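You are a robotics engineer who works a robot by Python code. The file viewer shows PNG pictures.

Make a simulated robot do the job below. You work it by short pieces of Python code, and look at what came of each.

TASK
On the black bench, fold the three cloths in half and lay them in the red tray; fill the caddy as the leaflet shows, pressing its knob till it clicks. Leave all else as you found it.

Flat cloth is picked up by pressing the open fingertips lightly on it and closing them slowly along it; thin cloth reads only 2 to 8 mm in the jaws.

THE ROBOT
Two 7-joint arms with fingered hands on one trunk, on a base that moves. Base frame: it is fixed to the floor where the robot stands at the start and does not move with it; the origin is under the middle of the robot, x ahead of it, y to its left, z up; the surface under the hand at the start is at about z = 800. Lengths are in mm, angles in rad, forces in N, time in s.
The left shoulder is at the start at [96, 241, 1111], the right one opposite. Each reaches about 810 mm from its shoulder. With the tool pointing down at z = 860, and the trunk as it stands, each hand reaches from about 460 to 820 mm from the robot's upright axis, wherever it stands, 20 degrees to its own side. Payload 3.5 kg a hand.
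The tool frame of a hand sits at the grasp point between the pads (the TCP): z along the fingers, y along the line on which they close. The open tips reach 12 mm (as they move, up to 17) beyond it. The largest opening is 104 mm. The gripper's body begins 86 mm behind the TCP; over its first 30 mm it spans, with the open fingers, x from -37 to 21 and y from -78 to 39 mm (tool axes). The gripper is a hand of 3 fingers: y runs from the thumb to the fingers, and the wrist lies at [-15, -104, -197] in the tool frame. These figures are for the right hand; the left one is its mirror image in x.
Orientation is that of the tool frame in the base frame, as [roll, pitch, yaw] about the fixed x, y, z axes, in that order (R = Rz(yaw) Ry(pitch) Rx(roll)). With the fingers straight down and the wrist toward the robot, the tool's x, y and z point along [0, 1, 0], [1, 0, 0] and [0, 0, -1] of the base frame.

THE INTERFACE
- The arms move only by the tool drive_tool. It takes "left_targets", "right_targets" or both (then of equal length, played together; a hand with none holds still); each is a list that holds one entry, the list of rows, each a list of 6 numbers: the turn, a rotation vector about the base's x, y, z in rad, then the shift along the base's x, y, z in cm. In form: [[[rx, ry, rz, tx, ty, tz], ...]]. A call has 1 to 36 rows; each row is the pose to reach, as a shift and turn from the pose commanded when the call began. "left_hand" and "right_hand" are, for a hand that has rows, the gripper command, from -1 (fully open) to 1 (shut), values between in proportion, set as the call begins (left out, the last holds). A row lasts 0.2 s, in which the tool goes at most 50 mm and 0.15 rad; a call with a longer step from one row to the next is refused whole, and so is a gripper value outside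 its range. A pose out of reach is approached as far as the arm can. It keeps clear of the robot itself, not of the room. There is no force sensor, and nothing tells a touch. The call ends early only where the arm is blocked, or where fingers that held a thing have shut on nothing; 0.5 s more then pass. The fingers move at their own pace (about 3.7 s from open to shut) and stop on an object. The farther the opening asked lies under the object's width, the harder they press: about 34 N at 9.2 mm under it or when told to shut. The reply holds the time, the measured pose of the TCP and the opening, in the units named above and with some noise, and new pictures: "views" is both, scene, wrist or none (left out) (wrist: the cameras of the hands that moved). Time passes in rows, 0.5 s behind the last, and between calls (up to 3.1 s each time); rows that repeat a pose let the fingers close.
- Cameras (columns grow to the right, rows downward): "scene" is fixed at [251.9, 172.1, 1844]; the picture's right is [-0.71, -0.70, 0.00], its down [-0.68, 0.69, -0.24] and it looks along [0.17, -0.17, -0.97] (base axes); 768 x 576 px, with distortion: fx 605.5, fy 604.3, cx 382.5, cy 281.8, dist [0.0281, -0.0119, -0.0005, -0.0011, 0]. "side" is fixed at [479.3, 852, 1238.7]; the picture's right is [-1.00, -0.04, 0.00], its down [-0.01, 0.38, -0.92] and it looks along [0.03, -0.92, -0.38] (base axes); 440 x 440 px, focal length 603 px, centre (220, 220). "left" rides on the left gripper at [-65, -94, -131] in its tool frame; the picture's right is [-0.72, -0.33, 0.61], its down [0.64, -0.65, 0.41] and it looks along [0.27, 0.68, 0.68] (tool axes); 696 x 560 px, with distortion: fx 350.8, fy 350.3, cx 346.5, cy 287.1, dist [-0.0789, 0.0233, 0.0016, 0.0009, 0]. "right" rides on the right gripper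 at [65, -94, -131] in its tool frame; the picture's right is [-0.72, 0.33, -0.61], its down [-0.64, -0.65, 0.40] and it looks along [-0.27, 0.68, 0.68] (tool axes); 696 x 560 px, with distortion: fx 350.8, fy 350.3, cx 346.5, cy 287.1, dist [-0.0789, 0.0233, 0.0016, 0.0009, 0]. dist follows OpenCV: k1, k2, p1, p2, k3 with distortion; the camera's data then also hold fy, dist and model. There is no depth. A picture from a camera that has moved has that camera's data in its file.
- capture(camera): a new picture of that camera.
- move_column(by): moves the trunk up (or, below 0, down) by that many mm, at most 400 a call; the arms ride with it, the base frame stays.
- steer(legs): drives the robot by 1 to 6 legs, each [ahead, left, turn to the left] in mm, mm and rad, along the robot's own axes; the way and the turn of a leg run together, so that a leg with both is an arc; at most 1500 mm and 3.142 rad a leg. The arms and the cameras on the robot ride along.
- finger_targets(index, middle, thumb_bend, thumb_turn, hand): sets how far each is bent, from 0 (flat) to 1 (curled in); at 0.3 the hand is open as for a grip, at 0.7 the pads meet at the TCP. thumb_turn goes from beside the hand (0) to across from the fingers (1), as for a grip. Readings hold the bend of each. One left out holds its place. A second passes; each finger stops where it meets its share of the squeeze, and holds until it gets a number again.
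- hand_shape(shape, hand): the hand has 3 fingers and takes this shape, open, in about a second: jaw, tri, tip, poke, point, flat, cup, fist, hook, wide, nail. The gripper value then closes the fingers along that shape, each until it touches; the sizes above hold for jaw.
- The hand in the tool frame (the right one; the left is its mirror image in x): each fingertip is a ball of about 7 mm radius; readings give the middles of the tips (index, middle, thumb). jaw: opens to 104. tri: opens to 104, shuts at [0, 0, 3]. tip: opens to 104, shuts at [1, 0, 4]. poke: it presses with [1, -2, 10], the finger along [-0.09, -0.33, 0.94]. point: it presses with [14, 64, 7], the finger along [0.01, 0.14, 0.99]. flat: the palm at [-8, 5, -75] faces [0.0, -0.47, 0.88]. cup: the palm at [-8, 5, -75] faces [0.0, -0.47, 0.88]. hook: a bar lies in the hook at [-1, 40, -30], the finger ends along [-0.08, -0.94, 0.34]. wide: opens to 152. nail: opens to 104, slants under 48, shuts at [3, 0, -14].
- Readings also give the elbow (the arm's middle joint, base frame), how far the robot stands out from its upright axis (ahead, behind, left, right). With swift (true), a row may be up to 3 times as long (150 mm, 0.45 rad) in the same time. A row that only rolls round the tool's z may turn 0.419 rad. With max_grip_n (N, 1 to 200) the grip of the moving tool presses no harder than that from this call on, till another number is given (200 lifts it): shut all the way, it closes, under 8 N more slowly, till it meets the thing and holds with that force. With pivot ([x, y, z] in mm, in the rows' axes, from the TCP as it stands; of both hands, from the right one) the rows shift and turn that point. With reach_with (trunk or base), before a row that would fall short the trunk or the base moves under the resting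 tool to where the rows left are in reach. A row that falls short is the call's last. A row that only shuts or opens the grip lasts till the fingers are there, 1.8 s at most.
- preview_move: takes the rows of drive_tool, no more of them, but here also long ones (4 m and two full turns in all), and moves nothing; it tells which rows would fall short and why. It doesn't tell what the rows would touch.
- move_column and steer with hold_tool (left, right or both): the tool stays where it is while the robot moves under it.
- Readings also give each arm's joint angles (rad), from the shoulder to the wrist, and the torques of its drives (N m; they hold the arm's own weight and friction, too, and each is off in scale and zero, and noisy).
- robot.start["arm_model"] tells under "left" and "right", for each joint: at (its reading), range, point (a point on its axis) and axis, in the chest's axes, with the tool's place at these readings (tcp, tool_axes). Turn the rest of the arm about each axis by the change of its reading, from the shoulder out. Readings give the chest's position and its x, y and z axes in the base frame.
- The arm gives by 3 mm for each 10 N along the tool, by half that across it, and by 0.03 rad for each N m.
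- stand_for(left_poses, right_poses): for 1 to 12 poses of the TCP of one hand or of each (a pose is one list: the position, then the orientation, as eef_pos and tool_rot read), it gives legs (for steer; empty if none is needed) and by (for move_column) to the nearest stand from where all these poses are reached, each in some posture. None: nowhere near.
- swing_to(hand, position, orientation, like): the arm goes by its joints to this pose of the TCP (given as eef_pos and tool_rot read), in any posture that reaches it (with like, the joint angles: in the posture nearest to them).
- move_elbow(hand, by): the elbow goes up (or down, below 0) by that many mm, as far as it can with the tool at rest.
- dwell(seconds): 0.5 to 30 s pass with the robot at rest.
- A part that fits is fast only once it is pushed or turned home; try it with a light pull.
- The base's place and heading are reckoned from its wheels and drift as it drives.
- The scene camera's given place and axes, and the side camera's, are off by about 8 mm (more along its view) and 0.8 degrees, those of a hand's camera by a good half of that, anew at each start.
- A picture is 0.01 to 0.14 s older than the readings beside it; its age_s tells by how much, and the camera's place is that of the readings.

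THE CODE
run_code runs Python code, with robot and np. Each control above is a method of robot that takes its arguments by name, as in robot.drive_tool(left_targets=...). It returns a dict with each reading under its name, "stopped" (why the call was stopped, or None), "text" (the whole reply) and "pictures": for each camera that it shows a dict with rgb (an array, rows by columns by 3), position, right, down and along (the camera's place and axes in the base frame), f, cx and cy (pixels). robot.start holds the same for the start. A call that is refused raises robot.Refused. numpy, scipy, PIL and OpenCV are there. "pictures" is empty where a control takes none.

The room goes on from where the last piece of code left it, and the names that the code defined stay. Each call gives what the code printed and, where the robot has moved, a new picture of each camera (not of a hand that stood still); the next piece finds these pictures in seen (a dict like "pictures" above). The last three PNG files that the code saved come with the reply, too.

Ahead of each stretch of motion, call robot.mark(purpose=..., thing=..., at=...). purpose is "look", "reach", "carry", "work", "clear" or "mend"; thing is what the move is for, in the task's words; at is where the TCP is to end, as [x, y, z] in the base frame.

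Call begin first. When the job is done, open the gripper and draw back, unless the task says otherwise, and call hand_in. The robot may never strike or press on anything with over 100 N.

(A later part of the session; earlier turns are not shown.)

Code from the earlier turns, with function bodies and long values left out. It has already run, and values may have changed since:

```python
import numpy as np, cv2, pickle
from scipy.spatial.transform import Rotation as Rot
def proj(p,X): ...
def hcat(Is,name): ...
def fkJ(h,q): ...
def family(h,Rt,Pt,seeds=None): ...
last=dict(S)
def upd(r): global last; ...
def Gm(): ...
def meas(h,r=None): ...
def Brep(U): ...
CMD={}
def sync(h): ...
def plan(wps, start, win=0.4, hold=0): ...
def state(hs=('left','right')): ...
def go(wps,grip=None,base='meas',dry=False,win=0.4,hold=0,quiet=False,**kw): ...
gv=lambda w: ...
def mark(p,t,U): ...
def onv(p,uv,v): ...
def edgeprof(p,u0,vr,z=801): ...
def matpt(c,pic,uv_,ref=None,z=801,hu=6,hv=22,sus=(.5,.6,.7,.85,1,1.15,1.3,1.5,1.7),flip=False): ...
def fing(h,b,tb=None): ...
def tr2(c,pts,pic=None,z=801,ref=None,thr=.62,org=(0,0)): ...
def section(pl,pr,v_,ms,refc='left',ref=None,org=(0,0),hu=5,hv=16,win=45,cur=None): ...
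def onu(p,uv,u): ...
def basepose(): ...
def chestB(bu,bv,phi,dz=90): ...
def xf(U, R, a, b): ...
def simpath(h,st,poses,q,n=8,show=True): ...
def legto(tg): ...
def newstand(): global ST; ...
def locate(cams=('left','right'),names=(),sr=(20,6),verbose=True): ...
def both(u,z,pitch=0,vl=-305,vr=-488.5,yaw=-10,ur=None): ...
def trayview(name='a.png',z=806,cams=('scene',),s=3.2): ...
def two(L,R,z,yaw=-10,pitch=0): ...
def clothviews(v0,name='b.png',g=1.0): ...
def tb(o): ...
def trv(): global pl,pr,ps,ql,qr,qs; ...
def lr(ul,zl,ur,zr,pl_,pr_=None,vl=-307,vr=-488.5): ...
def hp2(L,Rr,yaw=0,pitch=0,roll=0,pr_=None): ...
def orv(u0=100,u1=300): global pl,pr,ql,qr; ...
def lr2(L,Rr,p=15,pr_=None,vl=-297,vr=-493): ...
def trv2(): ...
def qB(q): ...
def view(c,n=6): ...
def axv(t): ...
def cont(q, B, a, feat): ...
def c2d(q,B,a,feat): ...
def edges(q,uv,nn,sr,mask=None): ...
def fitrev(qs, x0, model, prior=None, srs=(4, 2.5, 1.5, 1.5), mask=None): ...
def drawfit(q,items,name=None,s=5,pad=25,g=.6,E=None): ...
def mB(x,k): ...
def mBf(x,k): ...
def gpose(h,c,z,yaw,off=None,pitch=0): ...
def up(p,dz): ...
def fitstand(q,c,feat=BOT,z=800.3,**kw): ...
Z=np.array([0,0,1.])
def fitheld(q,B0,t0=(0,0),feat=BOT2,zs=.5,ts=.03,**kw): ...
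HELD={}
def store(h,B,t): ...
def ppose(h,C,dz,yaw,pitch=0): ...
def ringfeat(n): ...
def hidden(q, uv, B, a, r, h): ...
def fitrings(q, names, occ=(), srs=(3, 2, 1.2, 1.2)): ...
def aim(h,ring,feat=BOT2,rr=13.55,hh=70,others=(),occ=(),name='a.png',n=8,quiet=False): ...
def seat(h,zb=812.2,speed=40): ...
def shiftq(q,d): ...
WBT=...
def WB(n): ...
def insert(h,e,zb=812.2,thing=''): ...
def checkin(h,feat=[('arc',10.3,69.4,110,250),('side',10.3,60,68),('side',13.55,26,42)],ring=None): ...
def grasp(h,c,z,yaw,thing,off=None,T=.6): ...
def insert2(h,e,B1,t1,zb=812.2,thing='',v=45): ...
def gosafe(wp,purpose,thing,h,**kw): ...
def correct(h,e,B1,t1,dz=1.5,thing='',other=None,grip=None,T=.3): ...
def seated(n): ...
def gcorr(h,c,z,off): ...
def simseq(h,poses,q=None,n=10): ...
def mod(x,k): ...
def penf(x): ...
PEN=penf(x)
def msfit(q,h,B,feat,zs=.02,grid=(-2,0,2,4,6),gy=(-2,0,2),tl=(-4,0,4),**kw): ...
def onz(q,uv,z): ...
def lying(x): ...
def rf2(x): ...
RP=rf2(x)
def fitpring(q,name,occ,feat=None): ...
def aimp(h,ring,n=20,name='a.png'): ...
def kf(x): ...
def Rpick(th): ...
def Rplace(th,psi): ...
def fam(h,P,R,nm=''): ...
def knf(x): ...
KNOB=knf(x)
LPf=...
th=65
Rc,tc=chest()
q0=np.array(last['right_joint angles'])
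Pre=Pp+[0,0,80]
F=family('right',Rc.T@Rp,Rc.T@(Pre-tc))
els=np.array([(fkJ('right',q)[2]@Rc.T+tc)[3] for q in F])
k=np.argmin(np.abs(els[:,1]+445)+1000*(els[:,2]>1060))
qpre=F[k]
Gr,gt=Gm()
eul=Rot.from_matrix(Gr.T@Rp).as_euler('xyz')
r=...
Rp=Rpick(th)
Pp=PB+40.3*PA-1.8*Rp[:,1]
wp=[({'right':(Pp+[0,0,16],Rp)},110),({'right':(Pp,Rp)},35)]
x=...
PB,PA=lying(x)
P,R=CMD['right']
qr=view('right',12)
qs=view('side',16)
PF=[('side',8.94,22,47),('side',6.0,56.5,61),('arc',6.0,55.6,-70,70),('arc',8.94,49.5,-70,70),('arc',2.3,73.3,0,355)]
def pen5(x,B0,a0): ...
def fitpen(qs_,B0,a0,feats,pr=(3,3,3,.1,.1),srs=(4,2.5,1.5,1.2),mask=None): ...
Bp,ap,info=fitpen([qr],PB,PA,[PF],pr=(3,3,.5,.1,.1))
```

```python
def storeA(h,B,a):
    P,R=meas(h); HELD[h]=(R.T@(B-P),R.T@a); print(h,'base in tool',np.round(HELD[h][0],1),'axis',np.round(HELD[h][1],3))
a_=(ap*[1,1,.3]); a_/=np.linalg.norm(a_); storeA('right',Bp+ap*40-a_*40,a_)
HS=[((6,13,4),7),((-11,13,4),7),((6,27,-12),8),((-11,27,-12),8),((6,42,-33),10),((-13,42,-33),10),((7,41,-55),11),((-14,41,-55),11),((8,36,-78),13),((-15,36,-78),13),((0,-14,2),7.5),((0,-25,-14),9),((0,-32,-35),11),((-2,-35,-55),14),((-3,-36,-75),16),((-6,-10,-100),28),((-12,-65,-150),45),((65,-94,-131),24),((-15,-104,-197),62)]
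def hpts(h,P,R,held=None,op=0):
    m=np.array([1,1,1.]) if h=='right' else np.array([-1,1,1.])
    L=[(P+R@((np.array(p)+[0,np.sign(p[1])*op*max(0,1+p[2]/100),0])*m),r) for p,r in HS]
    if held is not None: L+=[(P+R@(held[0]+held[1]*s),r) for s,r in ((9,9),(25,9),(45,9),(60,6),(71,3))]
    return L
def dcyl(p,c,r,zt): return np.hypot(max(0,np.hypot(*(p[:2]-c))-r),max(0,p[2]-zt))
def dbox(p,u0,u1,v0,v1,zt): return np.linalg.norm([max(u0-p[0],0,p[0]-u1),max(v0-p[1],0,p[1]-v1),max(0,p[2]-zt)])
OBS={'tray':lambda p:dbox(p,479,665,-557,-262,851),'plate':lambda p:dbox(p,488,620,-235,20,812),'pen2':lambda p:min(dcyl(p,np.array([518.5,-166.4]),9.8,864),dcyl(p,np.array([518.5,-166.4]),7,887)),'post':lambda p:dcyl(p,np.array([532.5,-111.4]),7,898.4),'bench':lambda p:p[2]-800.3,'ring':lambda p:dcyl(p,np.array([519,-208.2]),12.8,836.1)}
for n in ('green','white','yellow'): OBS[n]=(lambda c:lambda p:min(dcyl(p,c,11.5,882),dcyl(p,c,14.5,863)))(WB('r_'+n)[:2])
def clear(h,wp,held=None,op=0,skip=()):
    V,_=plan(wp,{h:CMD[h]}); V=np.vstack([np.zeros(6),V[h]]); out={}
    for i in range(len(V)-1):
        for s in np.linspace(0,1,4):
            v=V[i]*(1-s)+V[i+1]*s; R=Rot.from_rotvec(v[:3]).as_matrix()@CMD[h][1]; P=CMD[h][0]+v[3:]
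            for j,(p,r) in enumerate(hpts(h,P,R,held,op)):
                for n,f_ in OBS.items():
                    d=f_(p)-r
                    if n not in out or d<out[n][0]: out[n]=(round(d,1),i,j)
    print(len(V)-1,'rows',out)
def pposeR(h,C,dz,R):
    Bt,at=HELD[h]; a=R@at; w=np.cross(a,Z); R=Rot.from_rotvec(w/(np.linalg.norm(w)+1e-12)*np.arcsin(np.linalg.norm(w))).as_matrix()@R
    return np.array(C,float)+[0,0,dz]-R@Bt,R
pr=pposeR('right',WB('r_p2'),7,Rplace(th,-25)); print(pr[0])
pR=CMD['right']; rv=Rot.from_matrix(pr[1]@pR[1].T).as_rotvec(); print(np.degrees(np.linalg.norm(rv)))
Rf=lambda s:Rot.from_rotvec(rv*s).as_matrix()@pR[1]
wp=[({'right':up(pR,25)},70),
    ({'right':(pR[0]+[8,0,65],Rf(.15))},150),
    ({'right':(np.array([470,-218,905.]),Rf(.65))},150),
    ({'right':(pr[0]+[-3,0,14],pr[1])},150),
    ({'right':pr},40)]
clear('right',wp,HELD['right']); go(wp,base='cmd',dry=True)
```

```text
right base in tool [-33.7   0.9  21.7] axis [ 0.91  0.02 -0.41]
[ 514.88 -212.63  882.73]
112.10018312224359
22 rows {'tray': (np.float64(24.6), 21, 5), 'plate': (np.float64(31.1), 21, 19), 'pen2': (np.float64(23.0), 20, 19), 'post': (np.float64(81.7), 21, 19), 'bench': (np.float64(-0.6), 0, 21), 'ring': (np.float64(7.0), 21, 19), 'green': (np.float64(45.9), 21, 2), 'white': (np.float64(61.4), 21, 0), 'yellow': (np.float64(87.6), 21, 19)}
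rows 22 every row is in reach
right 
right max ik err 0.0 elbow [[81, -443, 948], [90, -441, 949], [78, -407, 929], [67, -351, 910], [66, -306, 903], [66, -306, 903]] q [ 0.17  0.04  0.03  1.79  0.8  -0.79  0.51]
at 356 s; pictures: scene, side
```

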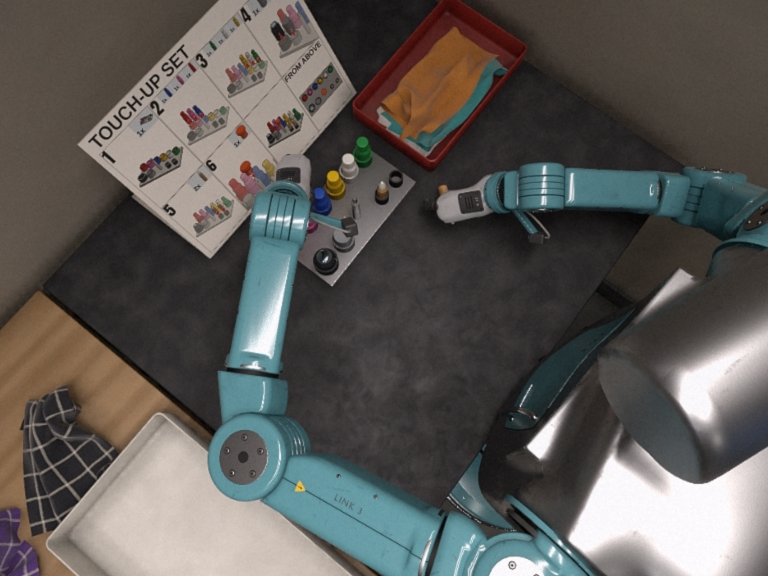

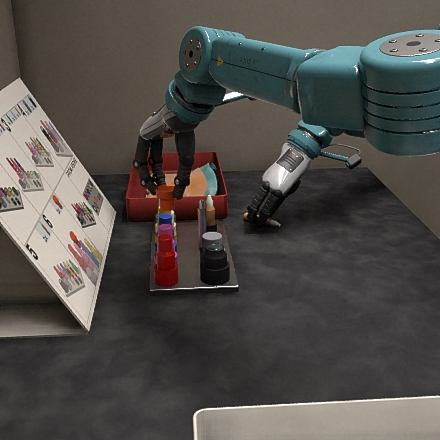

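```python
if gosafe(wp,'mend','fallen pen','right'):
    qr=view('right',16); ql=view('left',16); qs=view('side',16); qc=view('scene',12)
    P,R=meas('right'); B=P+R@HELD['right'][0]; a=R@HELD['right'][1]; print(B,a)
    it=[(B,a,PEN),(WB('r_p2'),Z,RP)]
    hcat([drawfit(qr,it,None,s=5,pad=20,g=.5),drawfit(ql,it,None,s=7,pad=18,g=.5),drawfit(qs,it,None,s=9,pad=10,g=.5)],'a.png')
```

```text
right ik err 0.0 min elbow v -445
t 360.7
right P[ 515.1 -212.6  882.7] ypr[-24.9   1.7 -65.4] w15.1 elbow[  64. -361.  911.] q[ 0.18  0.24 -0.16  1.79  0.78 -0.63  0.74] tq[6.9 1.6 2.  6.3 0.2 0.5 0.1] err[ 0.2  0.  -0. ]
   tips [[4.9, 13.6, 4.5], [-11.3, 12.0, 3.4], [-0.2, -12.8, 1.8]] [0.65, 0.67, 0.64, 1.0]
[ 519.41 -208.3   843.08] [-0.  0.  1.]
at 361 s; pictures: scene, right, side, a.png
```

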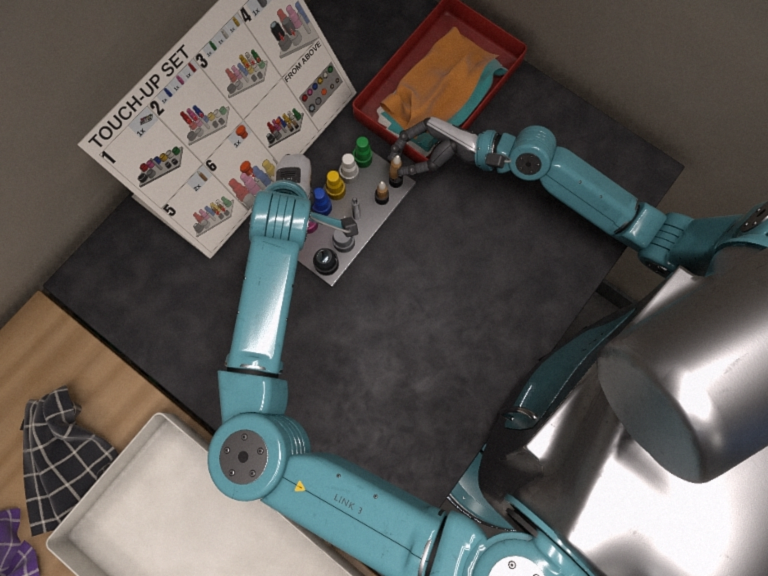

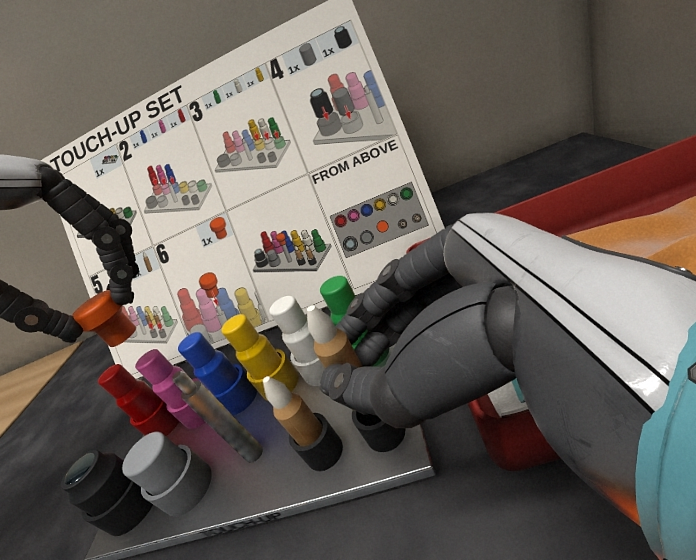

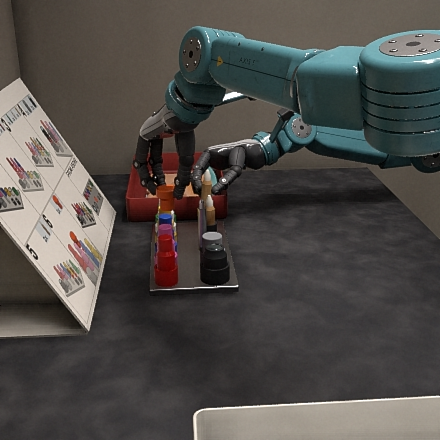

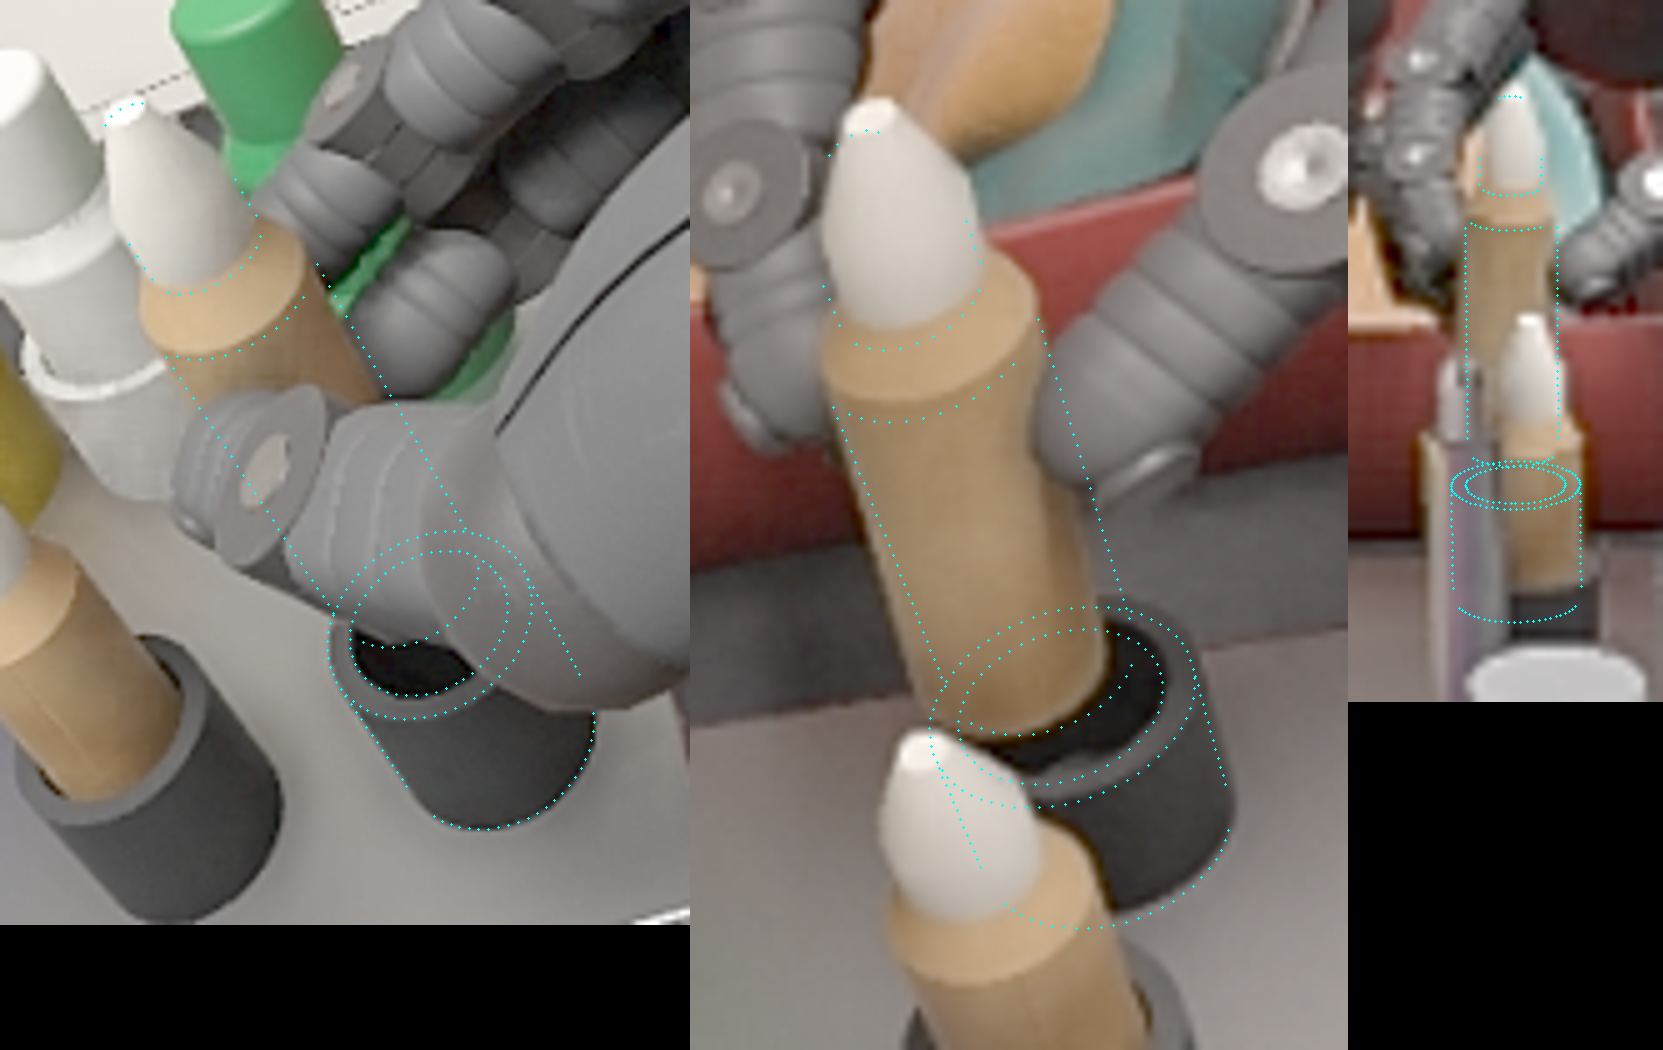

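```python
PEN2=(np.array([517.6,-167.0,812.2]),Z,10.5,52); PEN2t=(np.array([517.6,-167.0,812.2]),Z,7.5,76)
def handmask(q,h,uv,ids=(10,11,12,13,14)):
    P,R=meas(h); L=hpts(h,P,R); m=np.ones(len(uv),bool); C=np.array(q['position'])
    pts=[L[i] for i in ids]
    for (p0,r0),(p1,r1) in zip(pts[:-1],pts[1:]):
        for s in np.linspace(0,1,5):
            p=p0*(1-s)+p1*s; r=r0*(1-s)+r1*s+1.5; c=proj(q,p[None])[0]; rp=r*350/((p-C)@np.array(q['along']))
            m&=np.linalg.norm(uv-c,axis=1)>rp
    return m
def regring(q,name,occ,hm=None,x0=(0,0),feat=None):
    def msk(q,uv,nn):
        m=np.ones(len(uv),bool)
        for B,a,r_,h in occ: m&=~hidden(q,uv,B,a,r_,h)
        if hm: m&=handmask(q,hm,uv)
        return m
    x,info,E=fitrev([q],list(x0),lambda x,k:(WB(name)+[x[0],x[1],0],Z,feat or RP),mask=msk,srs=(3,2,1.2,1.2))
    q2=dict(q); q2['position']=np.array(q['position'])-[x[0],x[1],0]; print('ring shift',np.round(x,2),info); return q2
PL=[('side',8.94,2,47),('arc',8.94,.6,-60,60),('arc',8.94,49.45,-60,60),('side',6.0,56,61),('arc',6.0,55.6,-60,60),('arc',2.3,73.0,110,250)]
def aim2(n=16,B=None,a=None,name='a.png',low=True):
    global qr,ql
    qr=view('right',n); ql=view('left',n); P,R=meas('right')
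    if B is None: B=P+R@HELD['right'][0]; a=R@HELD['right'][1]
    qr2=regring(qr,'r_p2',[(B,a,11,55)],hm='right'); ql2=regring(ql,'r_p2',[(B,a,11,55),PEN2,PEN2t],x0=(-.5,-1.2))
    def msk(q,uv,nn):
        if q is qr2: return handmask(q,'right',uv,(10,11,12,13))
        return ~hidden(q,uv,*PEN2t)
    fl=PL if low else [('side',8.94,12,47)]+PL[2:]
    best=None
    for du in (0,1.5):
        B1,a1,info=fitpen([qr2,ql2],B+[du,0,0],a,[[('side',8.94,30,47)]+PL[2:],fl],mask=msk,srs=(3.5,2.5,1.5,1.2))
        if best is None or info['inl']>best[2]['inl']: best=(B1,a1,info)
    B1,a1,info=best; e=WB('r_p2')-B1
    print('base',np.round(B1,2),'tilt',np.round(np.degrees(a1[:2]),1),'pred diff',np.round(B1-B,2),info,'\n -> move',np.round(e,2))
    it=[(B1,a1,PL),(WB('r_p2'),Z,RP)]
    hcat([drawfit(qr2,it,None,s=5.5,pad=10,g=.5),drawfit(ql2,it,None,s=7.5,pad=10,g=.5)],name)
    return e,B1,a1
e,B1,a1=aim2()
```

```text
ring shift [-0.26 -0.13] {'n': 25, 'N': 165, 'inl': 25, 'med': 0.06, 'sd': array([0.06, 0.07])}
ring shift [-0.53 -1.22] {'n': 70, 'N': 165, 'inl': 67, 'med': 0.09, 'sd': array([0.04, 0.06])}
base [ 522.55 -205.59  844.59] tilt [-3.4 -2.3] pred diff [3.14 2.71 1.52] {'n': 154, 'N': 173, 'inl': 143, 'med': 0.13, 'sd': array([0.03, 0.04, 0.05, 0.  , 0.  ])} 
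 -> move [-3.55 -2.61 -8.49]
at 361 s; pictures: a.png
```

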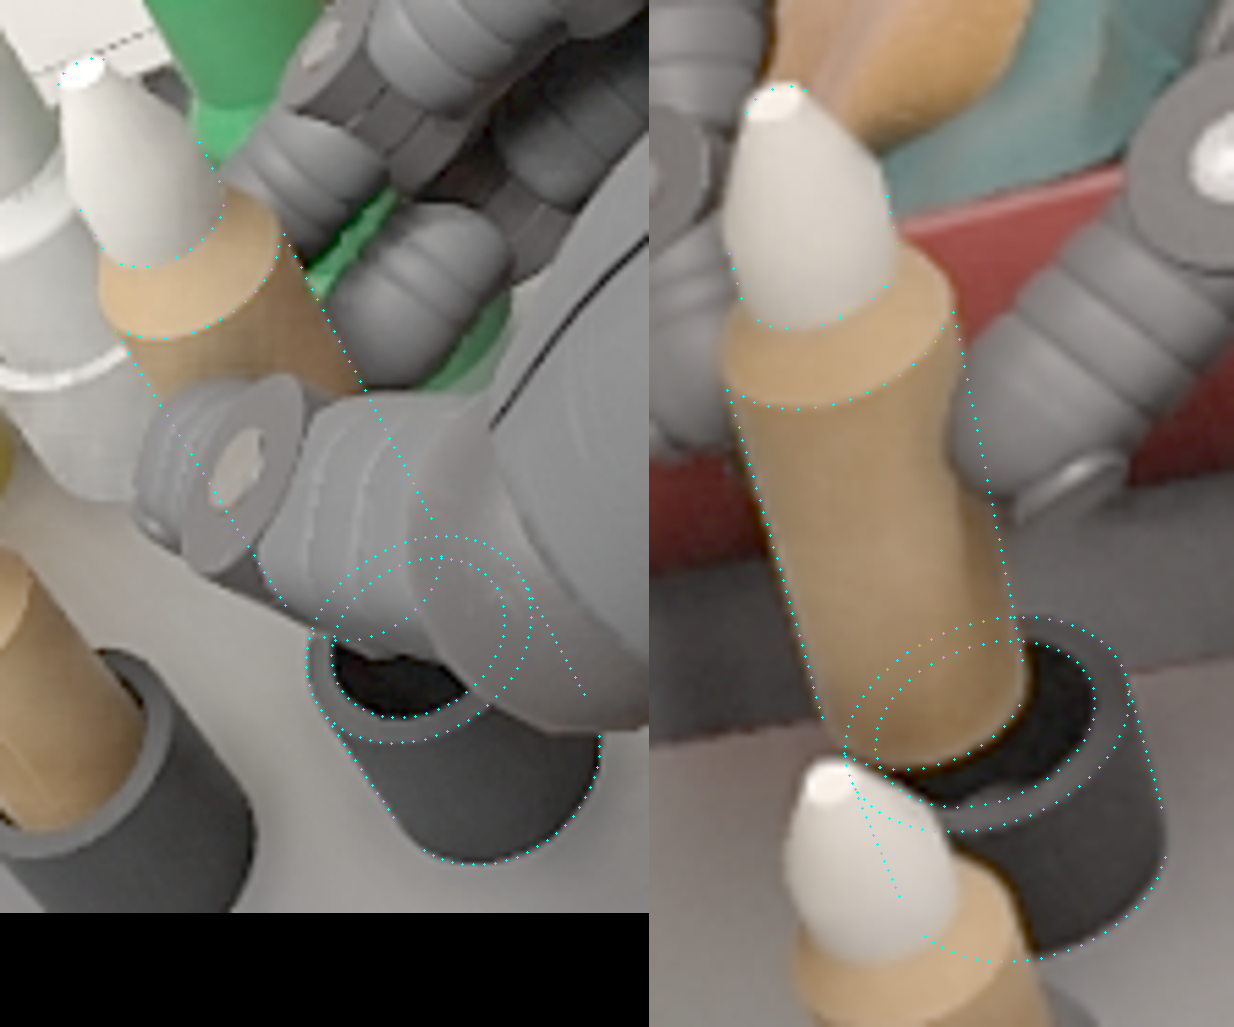

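```python
def corrA(h,e,B1,a1,dz):
    storeA(h,B1,a1); Pm,Rm=meas(h); Pc,Rc_=CMD[h]
    dR=Rot.from_rotvec(np.cross(a1,Z)).as_matrix(); C=B1+e
    return (Pc+(C+[0,0,dz]-dR@Rm@HELD[h][0]-Pm),dR@Rc_)
tp=corrA('right',e,B1,a1,1.5)
clear('right',[({'right':tp},15),({'right':up(tp,-16)},15)],None,op=8)
mark('mend','fallen pen',tp[0])
go([({'right':up(tp,2.5)},20),({'right':tp},10)],base='cmd',win=.2)
e,B1,a1=aim2()
```

```text
right base in tool [-30.8   2.6  24.5] axis [ 0.88 -0.01 -0.47]
10 rows {'tray': (np.float64(2.8), 9, 5), 'plate': (np.float64(29.5), 9, 1), 'pen2': (np.float64(26.4), 9, 10), 'post': (np.float64(83.0), 0, 10), 'bench': (np.float64(41.2), 9, 1), 'ring': (np.float64(7.7), 9, 1), 'green': (np.float64(38.1), 9, 0), 'white': (np.float64(56.0), 9, 0), 'yellow': (np.float64(86.6), 9, 0)}
t 361.7
right P[ 513.3 -213.7  876.6] ypr[-24.9  -0.6 -61.8] w15.1 elbow[  68. -358.  911.] q[ 0.2   0.23 -0.14  1.81  0.7  -0.73  0.79] tq[6.6 1.4 1.6 6.  0.3 0.7 0.1] err[-0.3 -0.   0.2]
   tips [[4.9, 13.6, 4.5], [-11.3, 12.0, 3.4], [-0.2, -12.8, 1.8]] [0.65, 0.67, 0.64, 1.0]
ring shift [-0.25 -0.26] {'n': 12, 'N': 165, 'inl': 12, 'med': 0.02, 'sd': array([0.09, 0.14])}
ring shift [-0.52 -1.06] {'n': 50, 'N': 165, 'inl': 49, 'med': 0.1, 'sd': array([0.04, 0.08])}
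base [ 518.37 -208.26  838.1 ] tilt [-0.1 -0. ] pred diff [0.07 0.04 0.26] {'n': 156, 'N': 173, 'inl': 140, 'med': 0.12, 'sd': array([0.03, 0.04, 0.05, 0.  , 0.  ])} 
 -> move [ 0.63  0.06 -2.  ]
at 362 s; pictures: scene, right, side, a.png
```

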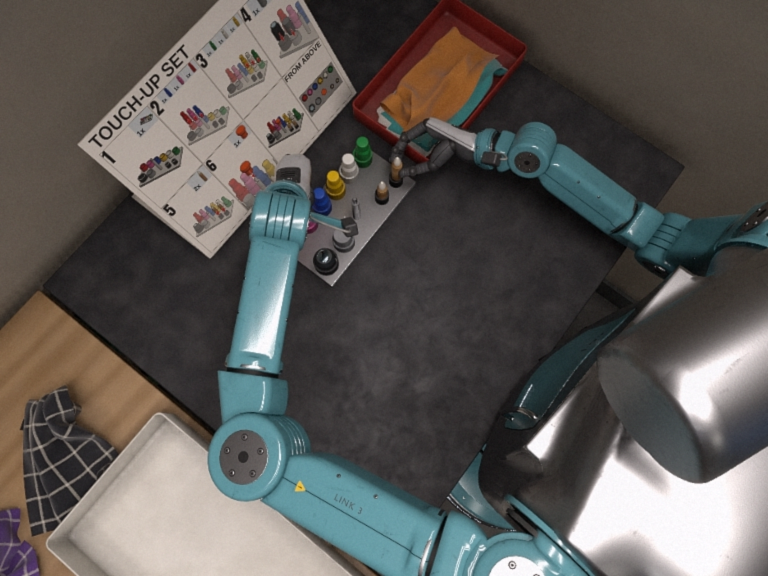

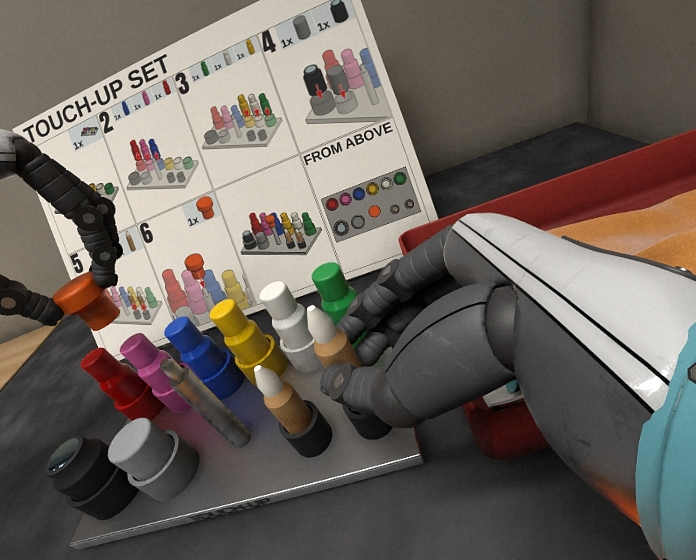

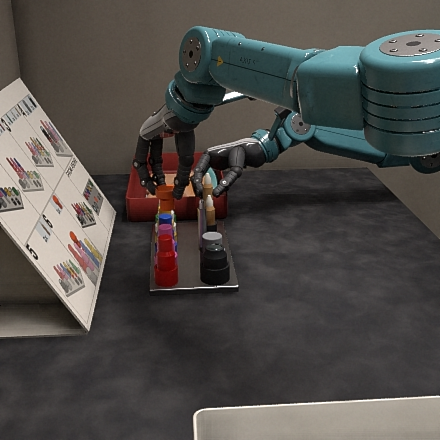

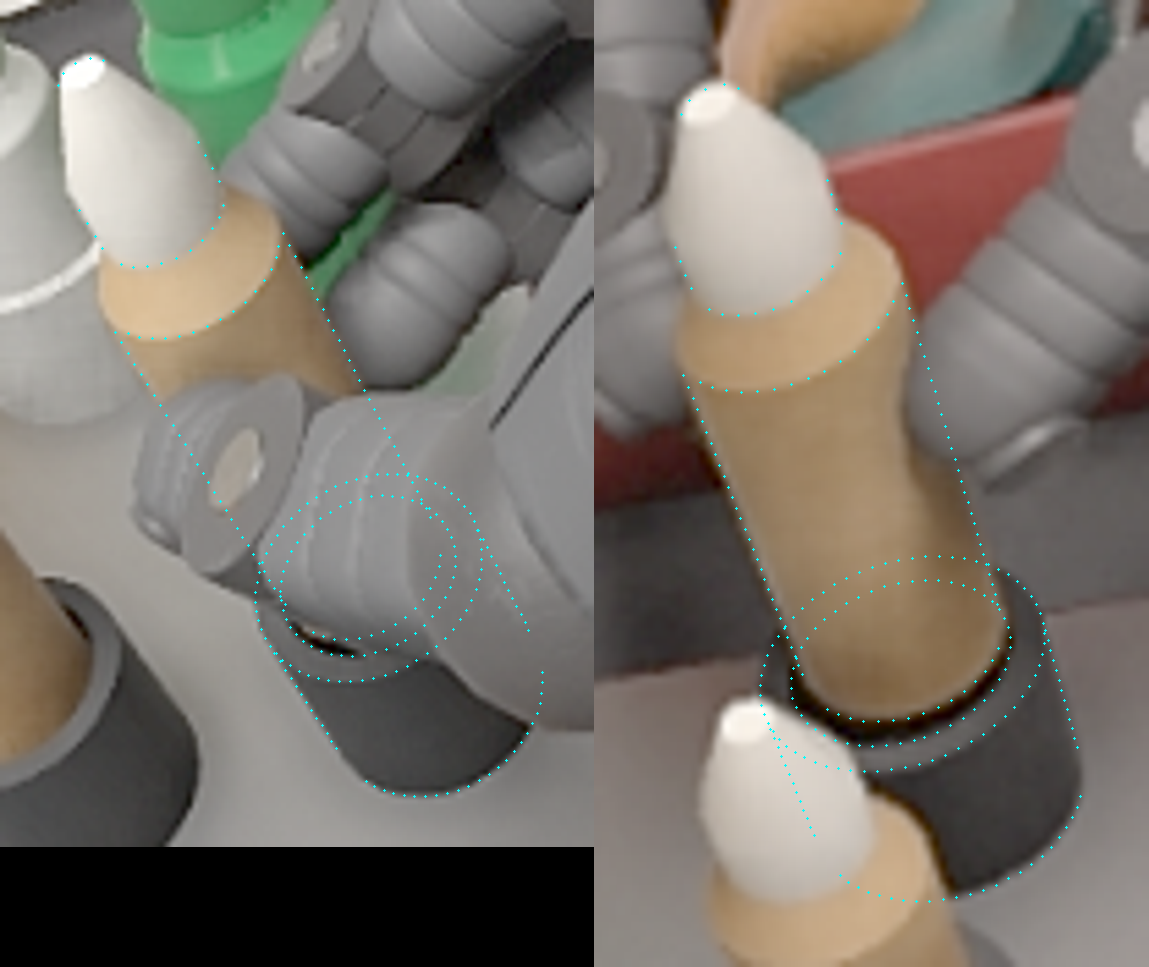

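```python
storeA('right',B1,a1)
P,R=CMD['right']; mark('mend','fallen pen',P+[.4,.05,-6])
go([({'right':(P+[.4,.05,-1],R)},6,.2),({'right':(P+[.4,.05,-6],R)},10)],base='cmd',win=.2)
e,B1,a1=aim2(low=False)
```

```text
right base in tool [-30.5   2.7  24.5] axis [ 0.88 -0.01 -0.47]
t 363.0
right P[ 514.4 -213.4  870.6] ypr[-24.8  -0.5 -61.8] w15.1 elbow[  68. -358.  911.] q[ 0.2   0.23 -0.15  1.78  0.71 -0.71  0.78] tq[6.5 1.5 1.9 6.1 0.3 0.7 0.1] err[0.4 0.3 0.2]
   tips [[4.9, 13.6, 4.5], [-11.3, 12.0, 3.4], [-0.2, -12.8, 1.8]] [0.65, 0.67, 0.64, 1.0]
ring shift [-0.29 -0.4 ] {'n': 7, 'N': 165, 'inl': 7, 'med': 0.08, 'sd': array([0.21, 0.35])}
ring shift [-0.53 -1.3 ] {'n': 39, 'N': 165, 'inl': 38, 'med': 0.04, 'sd': array([0.04, 0.08])}
base [ 519.56 -207.71  832.09] tilt [ 0. -0.] pred diff [-0.    0.14 -0.03] {'n': 135, 'N': 144, 'inl': 116, 'med': 0.13, 'sd': array([0.04, 0.05, 0.06, 0.  , 0.  ])} 
 -> move [-0.56 -0.49  4.01]
at 363 s; pictures: scene, right, side, a.png
```

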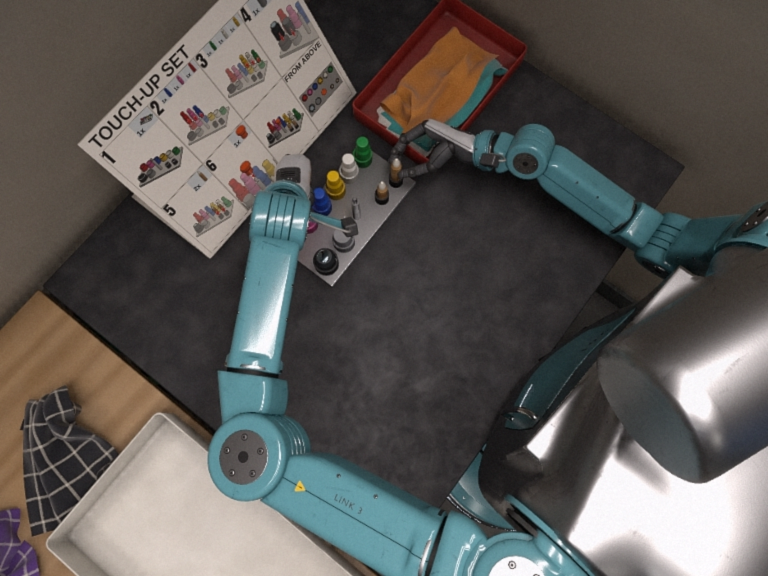

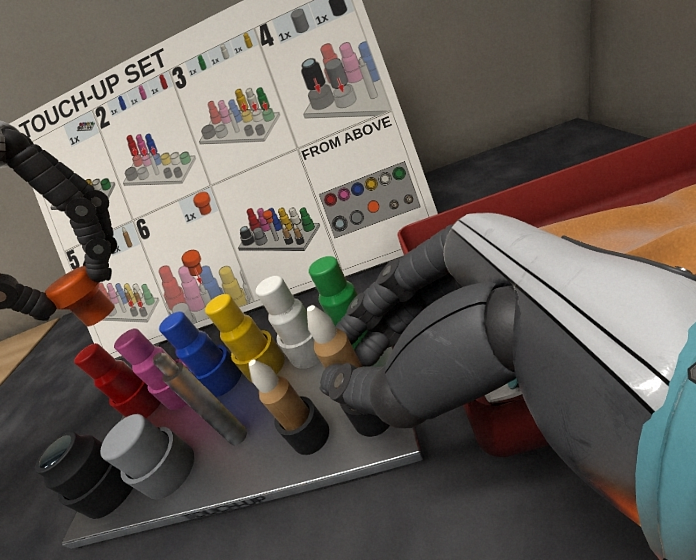

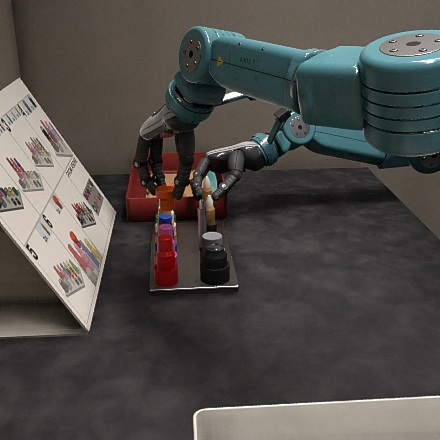

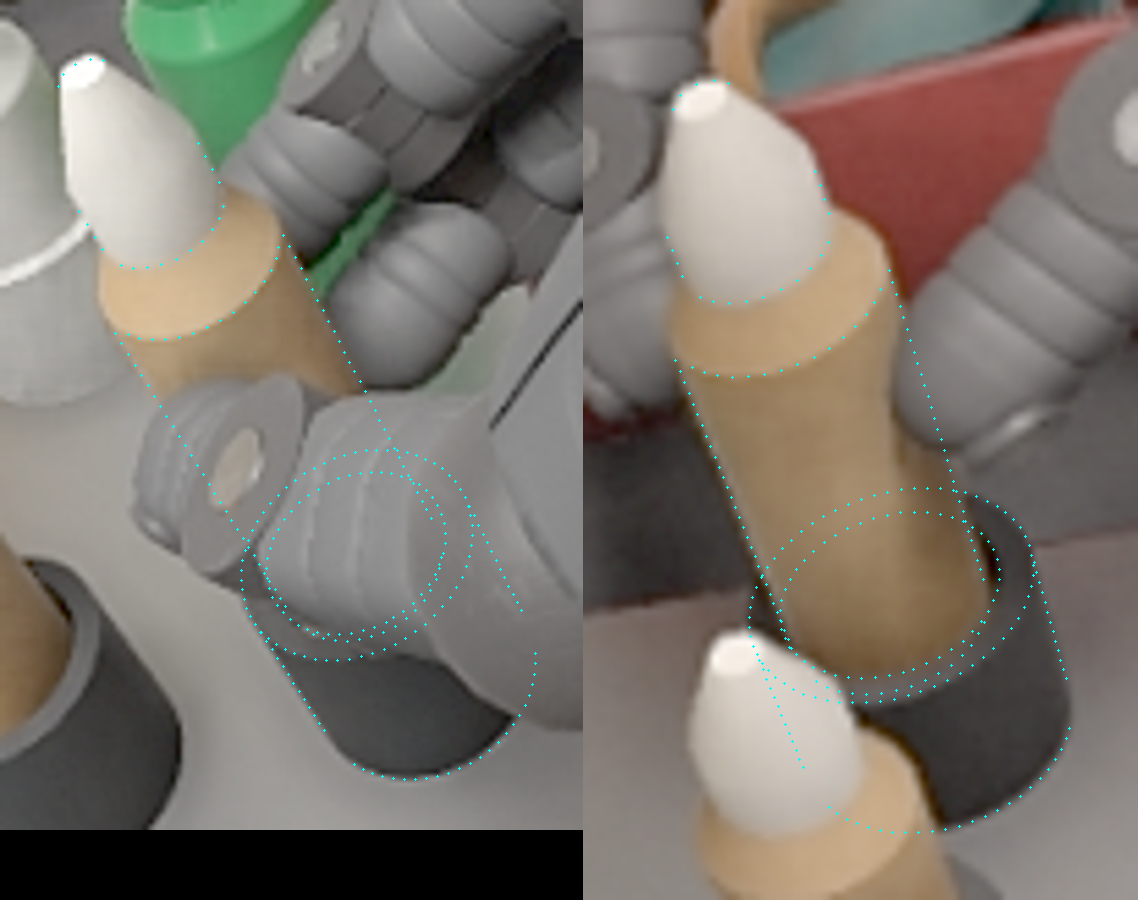

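```python
P,R=CMD['right']
p1=(P+[-.5,-.4,-8.5],R); mark('mend','fallen pen',p1[0])
go([({'right':p1},20)],base='cmd',win=.2)
back=(p1[0]-R[:,2]*75+[0,0,18],R)
wp=[({'right':p1},50,.55),({'right':(p1[0]-R[:,2]*25+[0,0,10],R)},80),({'right':back},120)]
clear('right',wp,None,op=12)
if gosafe(wp,'clear','fallen pen','right',grip={'right':-1}):
    qr=view('right',16); ql=view('left',16); qs=view('side',16)
    for n in ('r_p1','r_p2'):
        B0=WB(n)*[1,1,0]+[0,0,812.2]; F=[('side',8.94,27,47)]+PL[2:]
        qa=dict(qr); qb=dict(ql); qb['position']=np.array(ql['position'])+[.5,1.2,0]
        B1,a1,info=fitpen([qa,qb],B0,Z,[F,F]); print(n,np.round(B1,1),np.round(np.degrees(a1[:2]),1),info)
```

```text
t 364.0
right P[ 514.  -214.   862.1] ypr[-24.9  -0.6 -61.9] w15.1 elbow[  67. -359.  911.] q[ 0.19  0.24 -0.16  1.76  0.73 -0.68  0.76] tq[6.5 1.8 2.1 6.3 0.3 0.7 0.1] err[0.4 0.  0.2]
   tips [[4.9, 13.6, 4.5], [-11.3, 12.0, 3.4], [-0.2, -12.8, 1.8]] [0.65, 0.67, 0.64, 1.0]
9 rows {'tray': (np.float64(4.3), 2, 5), 'plate': (np.float64(30.9), 0, 1), 'pen2': (np.float64(27.5), 0, 10), 'post': (np.float64(84.8), 0, 10), 'bench': (np.float64(42.6), 0, 1), 'ring': (np.float64(11.2), 0, 1), 'green': (np.float64(35.0), 2, 0), 'white': (np.float64(54.8), 2, 0), 'yellow': (np.float64(86.5), 0, 0)}
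right ik err 0.0 min elbow v -407
t 367.9
right P[ 485.7 -273.6  914.6] ypr[-24.7  -0.6 -61.8] w101.8 elbow[  45. -408.  925.] q[ 0.13  0.4  -0.03  1.96  0.86 -0.81  0.82] tq[5.9 3.4 2.4 5.4 0.2 0.7 0. ] err[-0.2  0.6 -0.5]
   tips [[5.2, 57.6, 3.9], [-10.9, 59.0, 4.6], [0.2, -59.7, 0.9]] [0.31, 0.3, 0.33, 0.98]
r_p1 [ 518.2 -166.2  812.5] [-0.2 -0.2] {'n': 127, 'N': 128, 'inl': 124, 'med': 0.1, 'sd': array([0.04, 0.06, 0.06, 0.  , 0.  ])}
r_p2 [ 519.5 -208.4  812.5] [-0.2 -0.4] {'n': 126, 'N': 128, 'inl': 119, 'med': 0.11, 'sd': array([0.04, 0.05, 0.07, 0.  , 0.  ])}
at 368 s; pictures: scene, right, side
```

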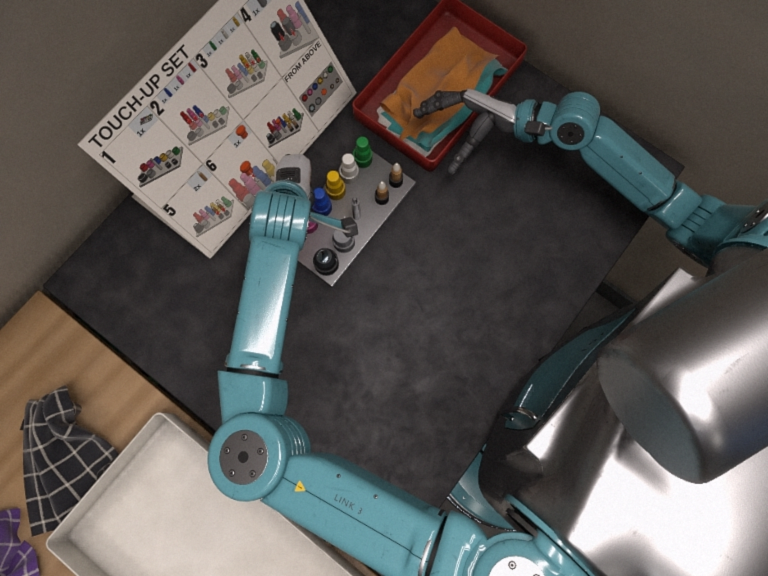

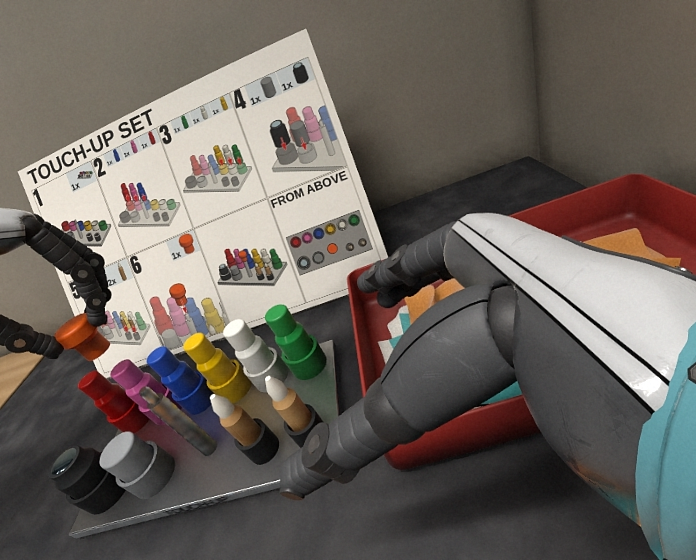

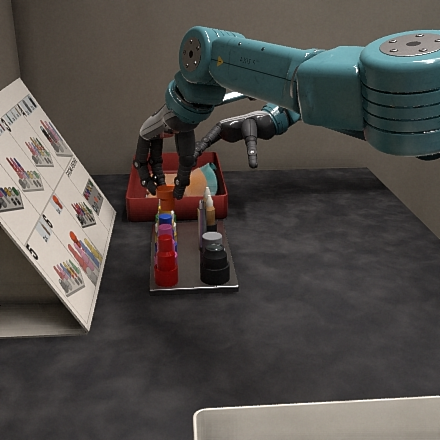

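```python
qa=dict(qr); qb=dict(ql); qb['position']=np.array(ql['position'])+[.5,1.2,0]
def pof(x): return [('side',x[2],20,66),('arc',x[2],x[3],-75,75),('side',x[4],77,83),('arc',x[5],x[6],0,355),('arc',x[2],0,-60,60)]
best=None
for zsh in (72,74):
  for rp in (6.5,7.5):
    x,info,E=fitrev([qa,qb],[532.5,-111.4,rp,zsh,4.1,3.2,86.3],lambda x,k:(np.array([x[0],x[1],812.1]),Z,pof(x)),srs=(3,2,1.2,1.2)); print(x,info)
    if best is None or info['inl']>best[0]: best=(info['inl'],x)
xp=best[1]; PO=np.array([xp[0],xp[1],812.1]); POST=pof(xp)
P,R=meas('left'); Bk=P+R@HELD['left'][0]; ak=R@HELD['left'][1]
Bk1,tk1,ik1=fitheld(ql,Bk,ak[:2]/ak[2],feat=KNOB,zs=.02,srs=(3,2,1.2,1.2)); print(Bk,Bk1,np.degrees(tk1),ik1)
hcat([drawfit(qa,[(PO,Z,POST)],None,s=7,pad=10,g=.6),drawfit(qb,[(PO,Z,POST)],None,s=8,pad=10,g=.6),drawfit(qa,[(Bk1+[.5,1.2,0],axv(tk1),KNOB)],None,s=7,pad=10)],'a.png')
```

```text
[ 532.66 -111.18    6.88   72.5     4.06    3.1    86.41] {'n': 205, 'N': 218, 'inl': 175, 'med': 0.2, 'sd': array([0.03, 0.04, 0.03, 0.13, 0.06, 0.25, 0.2 ])}
[ 532.51 -111.4     7.45   72.66    4.09    3.2    86.31] {'n': 183, 'N': 226, 'inl': 96, 'med': 0.47, 'sd': array([0.06, 0.1 , 0.08, 0.86, 0.08, 0.12, 0.2 ])}
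[ 532.64 -111.21    6.88   72.65    4.06    3.12   86.41] {'n': 205, 'N': 218, 'inl': 174, 'med': 0.19, 'sd': array([0.03, 0.04, 0.03, 0.1 , 0.05, 0.23, 0.19])}
[ 532.51 -111.4     7.45   73.9     4.09    3.2    86.32] {'n': 182, 'N': 226, 'inl': 98, 'med': 0.45, 'sd': array([0.06, 0.1 , 0.08, 0.35, 0.08, 0.12, 0.2 ])}
[585.63 -48.26 910.91] [584.88 -48.63 910.91] [0.26 0.39] {'n': 87, 'N': 102, 'inl': 77, 'med': 0.18, 'sd': array([0.09, 0.09, 0.02, 0.  , 0.  ])}
at 368 s; pictures: a.png
```

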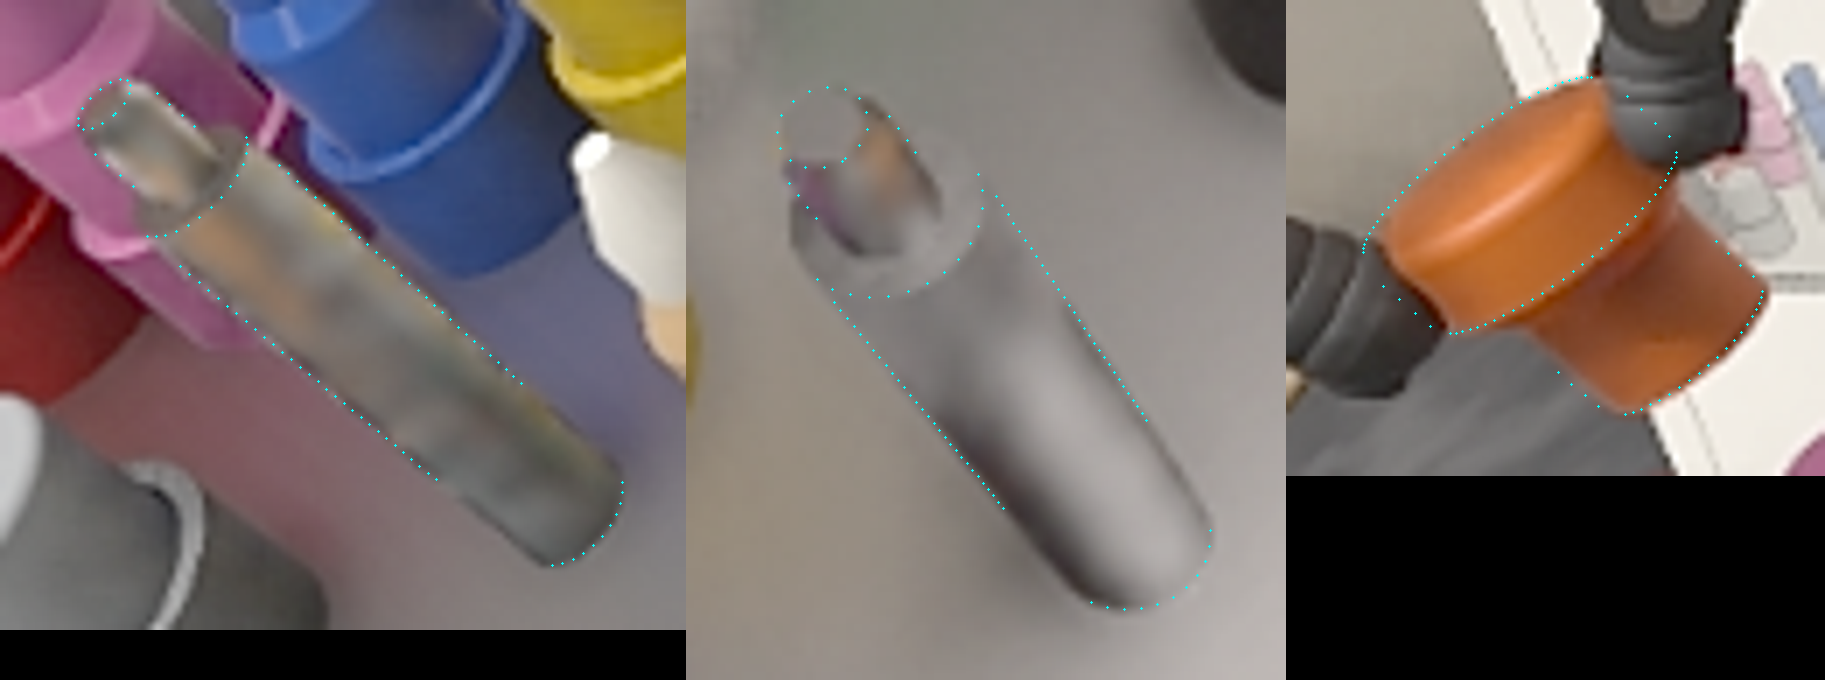

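```python
store('left',Bk1,tk1)
WBT['post']=(PO[0],PO[1],898.5)
pL=CMD['left']; pr=ppose('left',WB('post')+[-.5,-1.2,0],2.2,-45); pr=(pr[0]+[0,-.8,0],pr[1])
wp=[({'left':(pr[0]+[4,5,9],pr[1])},110),({'left':up(pr,4)},40),({'left':pr},20)]
def aimk(n=16,name='a.png',B=None,a=None,shoulder=True):
    global qr,ql
    qr=view('right',n); ql=view('left',n); P,R=meas('left')
    if B is None: B=P+R@HELD['left'][0]+[.5,1.2,0]; a=R@HELD['left'][1]
    F=[POST[0],POST[4]]+([POST[1]] if shoulder else []); out=[]
    for q,x0 in ((qr,(0,0)),(ql,(-.5,-1.2))):
        def msk(q,uv,nn): return ~hidden(q,uv,B,a,12.5,22)&~hidden(q,uv,B+a*20,a,17.5,14)
        x,info,E=fitrev([q],list(x0),lambda x,k:(PO+[x[0],x[1],0],Z,F),mask=msk,srs=(3,2,1.2,1.2))
        q2=dict(q); q2['position']=np.array(q['position'])-[x[0],x[1],0]; print('post shift',np.round(x,2),info); out.append(q2)
    def pk(x):
        e1=np.array([1.,0,0]); e2=np.array([0,1.,0]); a1=a+x[3]*e1+x[4]*e2; a1/=np.linalg.norm(a1); return B+x[:3],a1
    KR=[('side',11.01,1.5,14),('arc',11.01,.5,-70,70),('arc',15.9,21.36,-60,60),('arc',15.0,32.5,125,235)]
    x,info,E=fitrev(out,np.zeros(5),lambda x,k:(*pk(x),KR if k==0 else KNOB),prior=lambda y:y/np.array([3,3,3,.1,.1])*.3,srs=(3.5,2.5,1.5,1.2))
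    B1,a1=pk(x); e=WB('post')-B1
    print('knob base',np.round(B1,2),'tilt',np.round(np.degrees(a1[:2]),1),'pred diff',np.round(B1-B,2),info,'\n -> move',np.round(e,2))
    hcat([drawfit(out[0],[(B1,a1,KR),(PO,Z,POST[1:4])],None,s=9,pad=14,g=.6),drawfit(out[1],[(B1,a1,KNOB),(PO,Z,POST)],None,s=6,pad=10,g=.6)],name)
    return e,B1,a1
if gosafe(wp,'carry','knob','left'):
    e,B1,a1=aimk()
```

```text
left base in tool [ 2.2  1.8 30.8] axis [0.7 0.1] grip pt [2.5 1.8 0. ]
left ik err 0.0 min elbow v 228
t 369.8
left P[ 529.3 -112.5  931.6] ypr[-45.    0.3  -0.8] w22.9 elbow[ 358.  229. 1126.] q[ 1.42  0.31 -1.44  1.53  0.96 -1.05  0.58] tq[15.7 -1.8  8.1  1.4 -0.1  0.6  0.1] err[0.2 1.2 0.1]
   tips [[-5.2, 17.6, 4.3], [11.5, 19.4, 2.2], [0.3, -18.8, 3.7]] [0.61, 0.61, 0.61, 1.0]
post shift [-0.2  -0.01] {'n': 83, 'N': 85, 'inl': 71, 'med': 0.24, 'sd': array([0.11, 0.12])}
post shift [-0.83 -1.15] {'n': 80, 'N': 85, 'inl': 64, 'med': 0.24, 'sd': array([0.1 , 0.04])}
knob base [ 533.79 -110.67  900.06] tilt [ 0.1 -0.9] pred diff [ 0.8   0.19 -0.78] {'n': 166, 'N': 190, 'inl': 149, 'med': 0.21, 'sd': array([0.09, 0.1 , 0.06, 0.  , 0.  ])} 
 -> move [-1.13 -0.51 -1.56]
at 370 s; pictures: scene, left, side, a.png
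```

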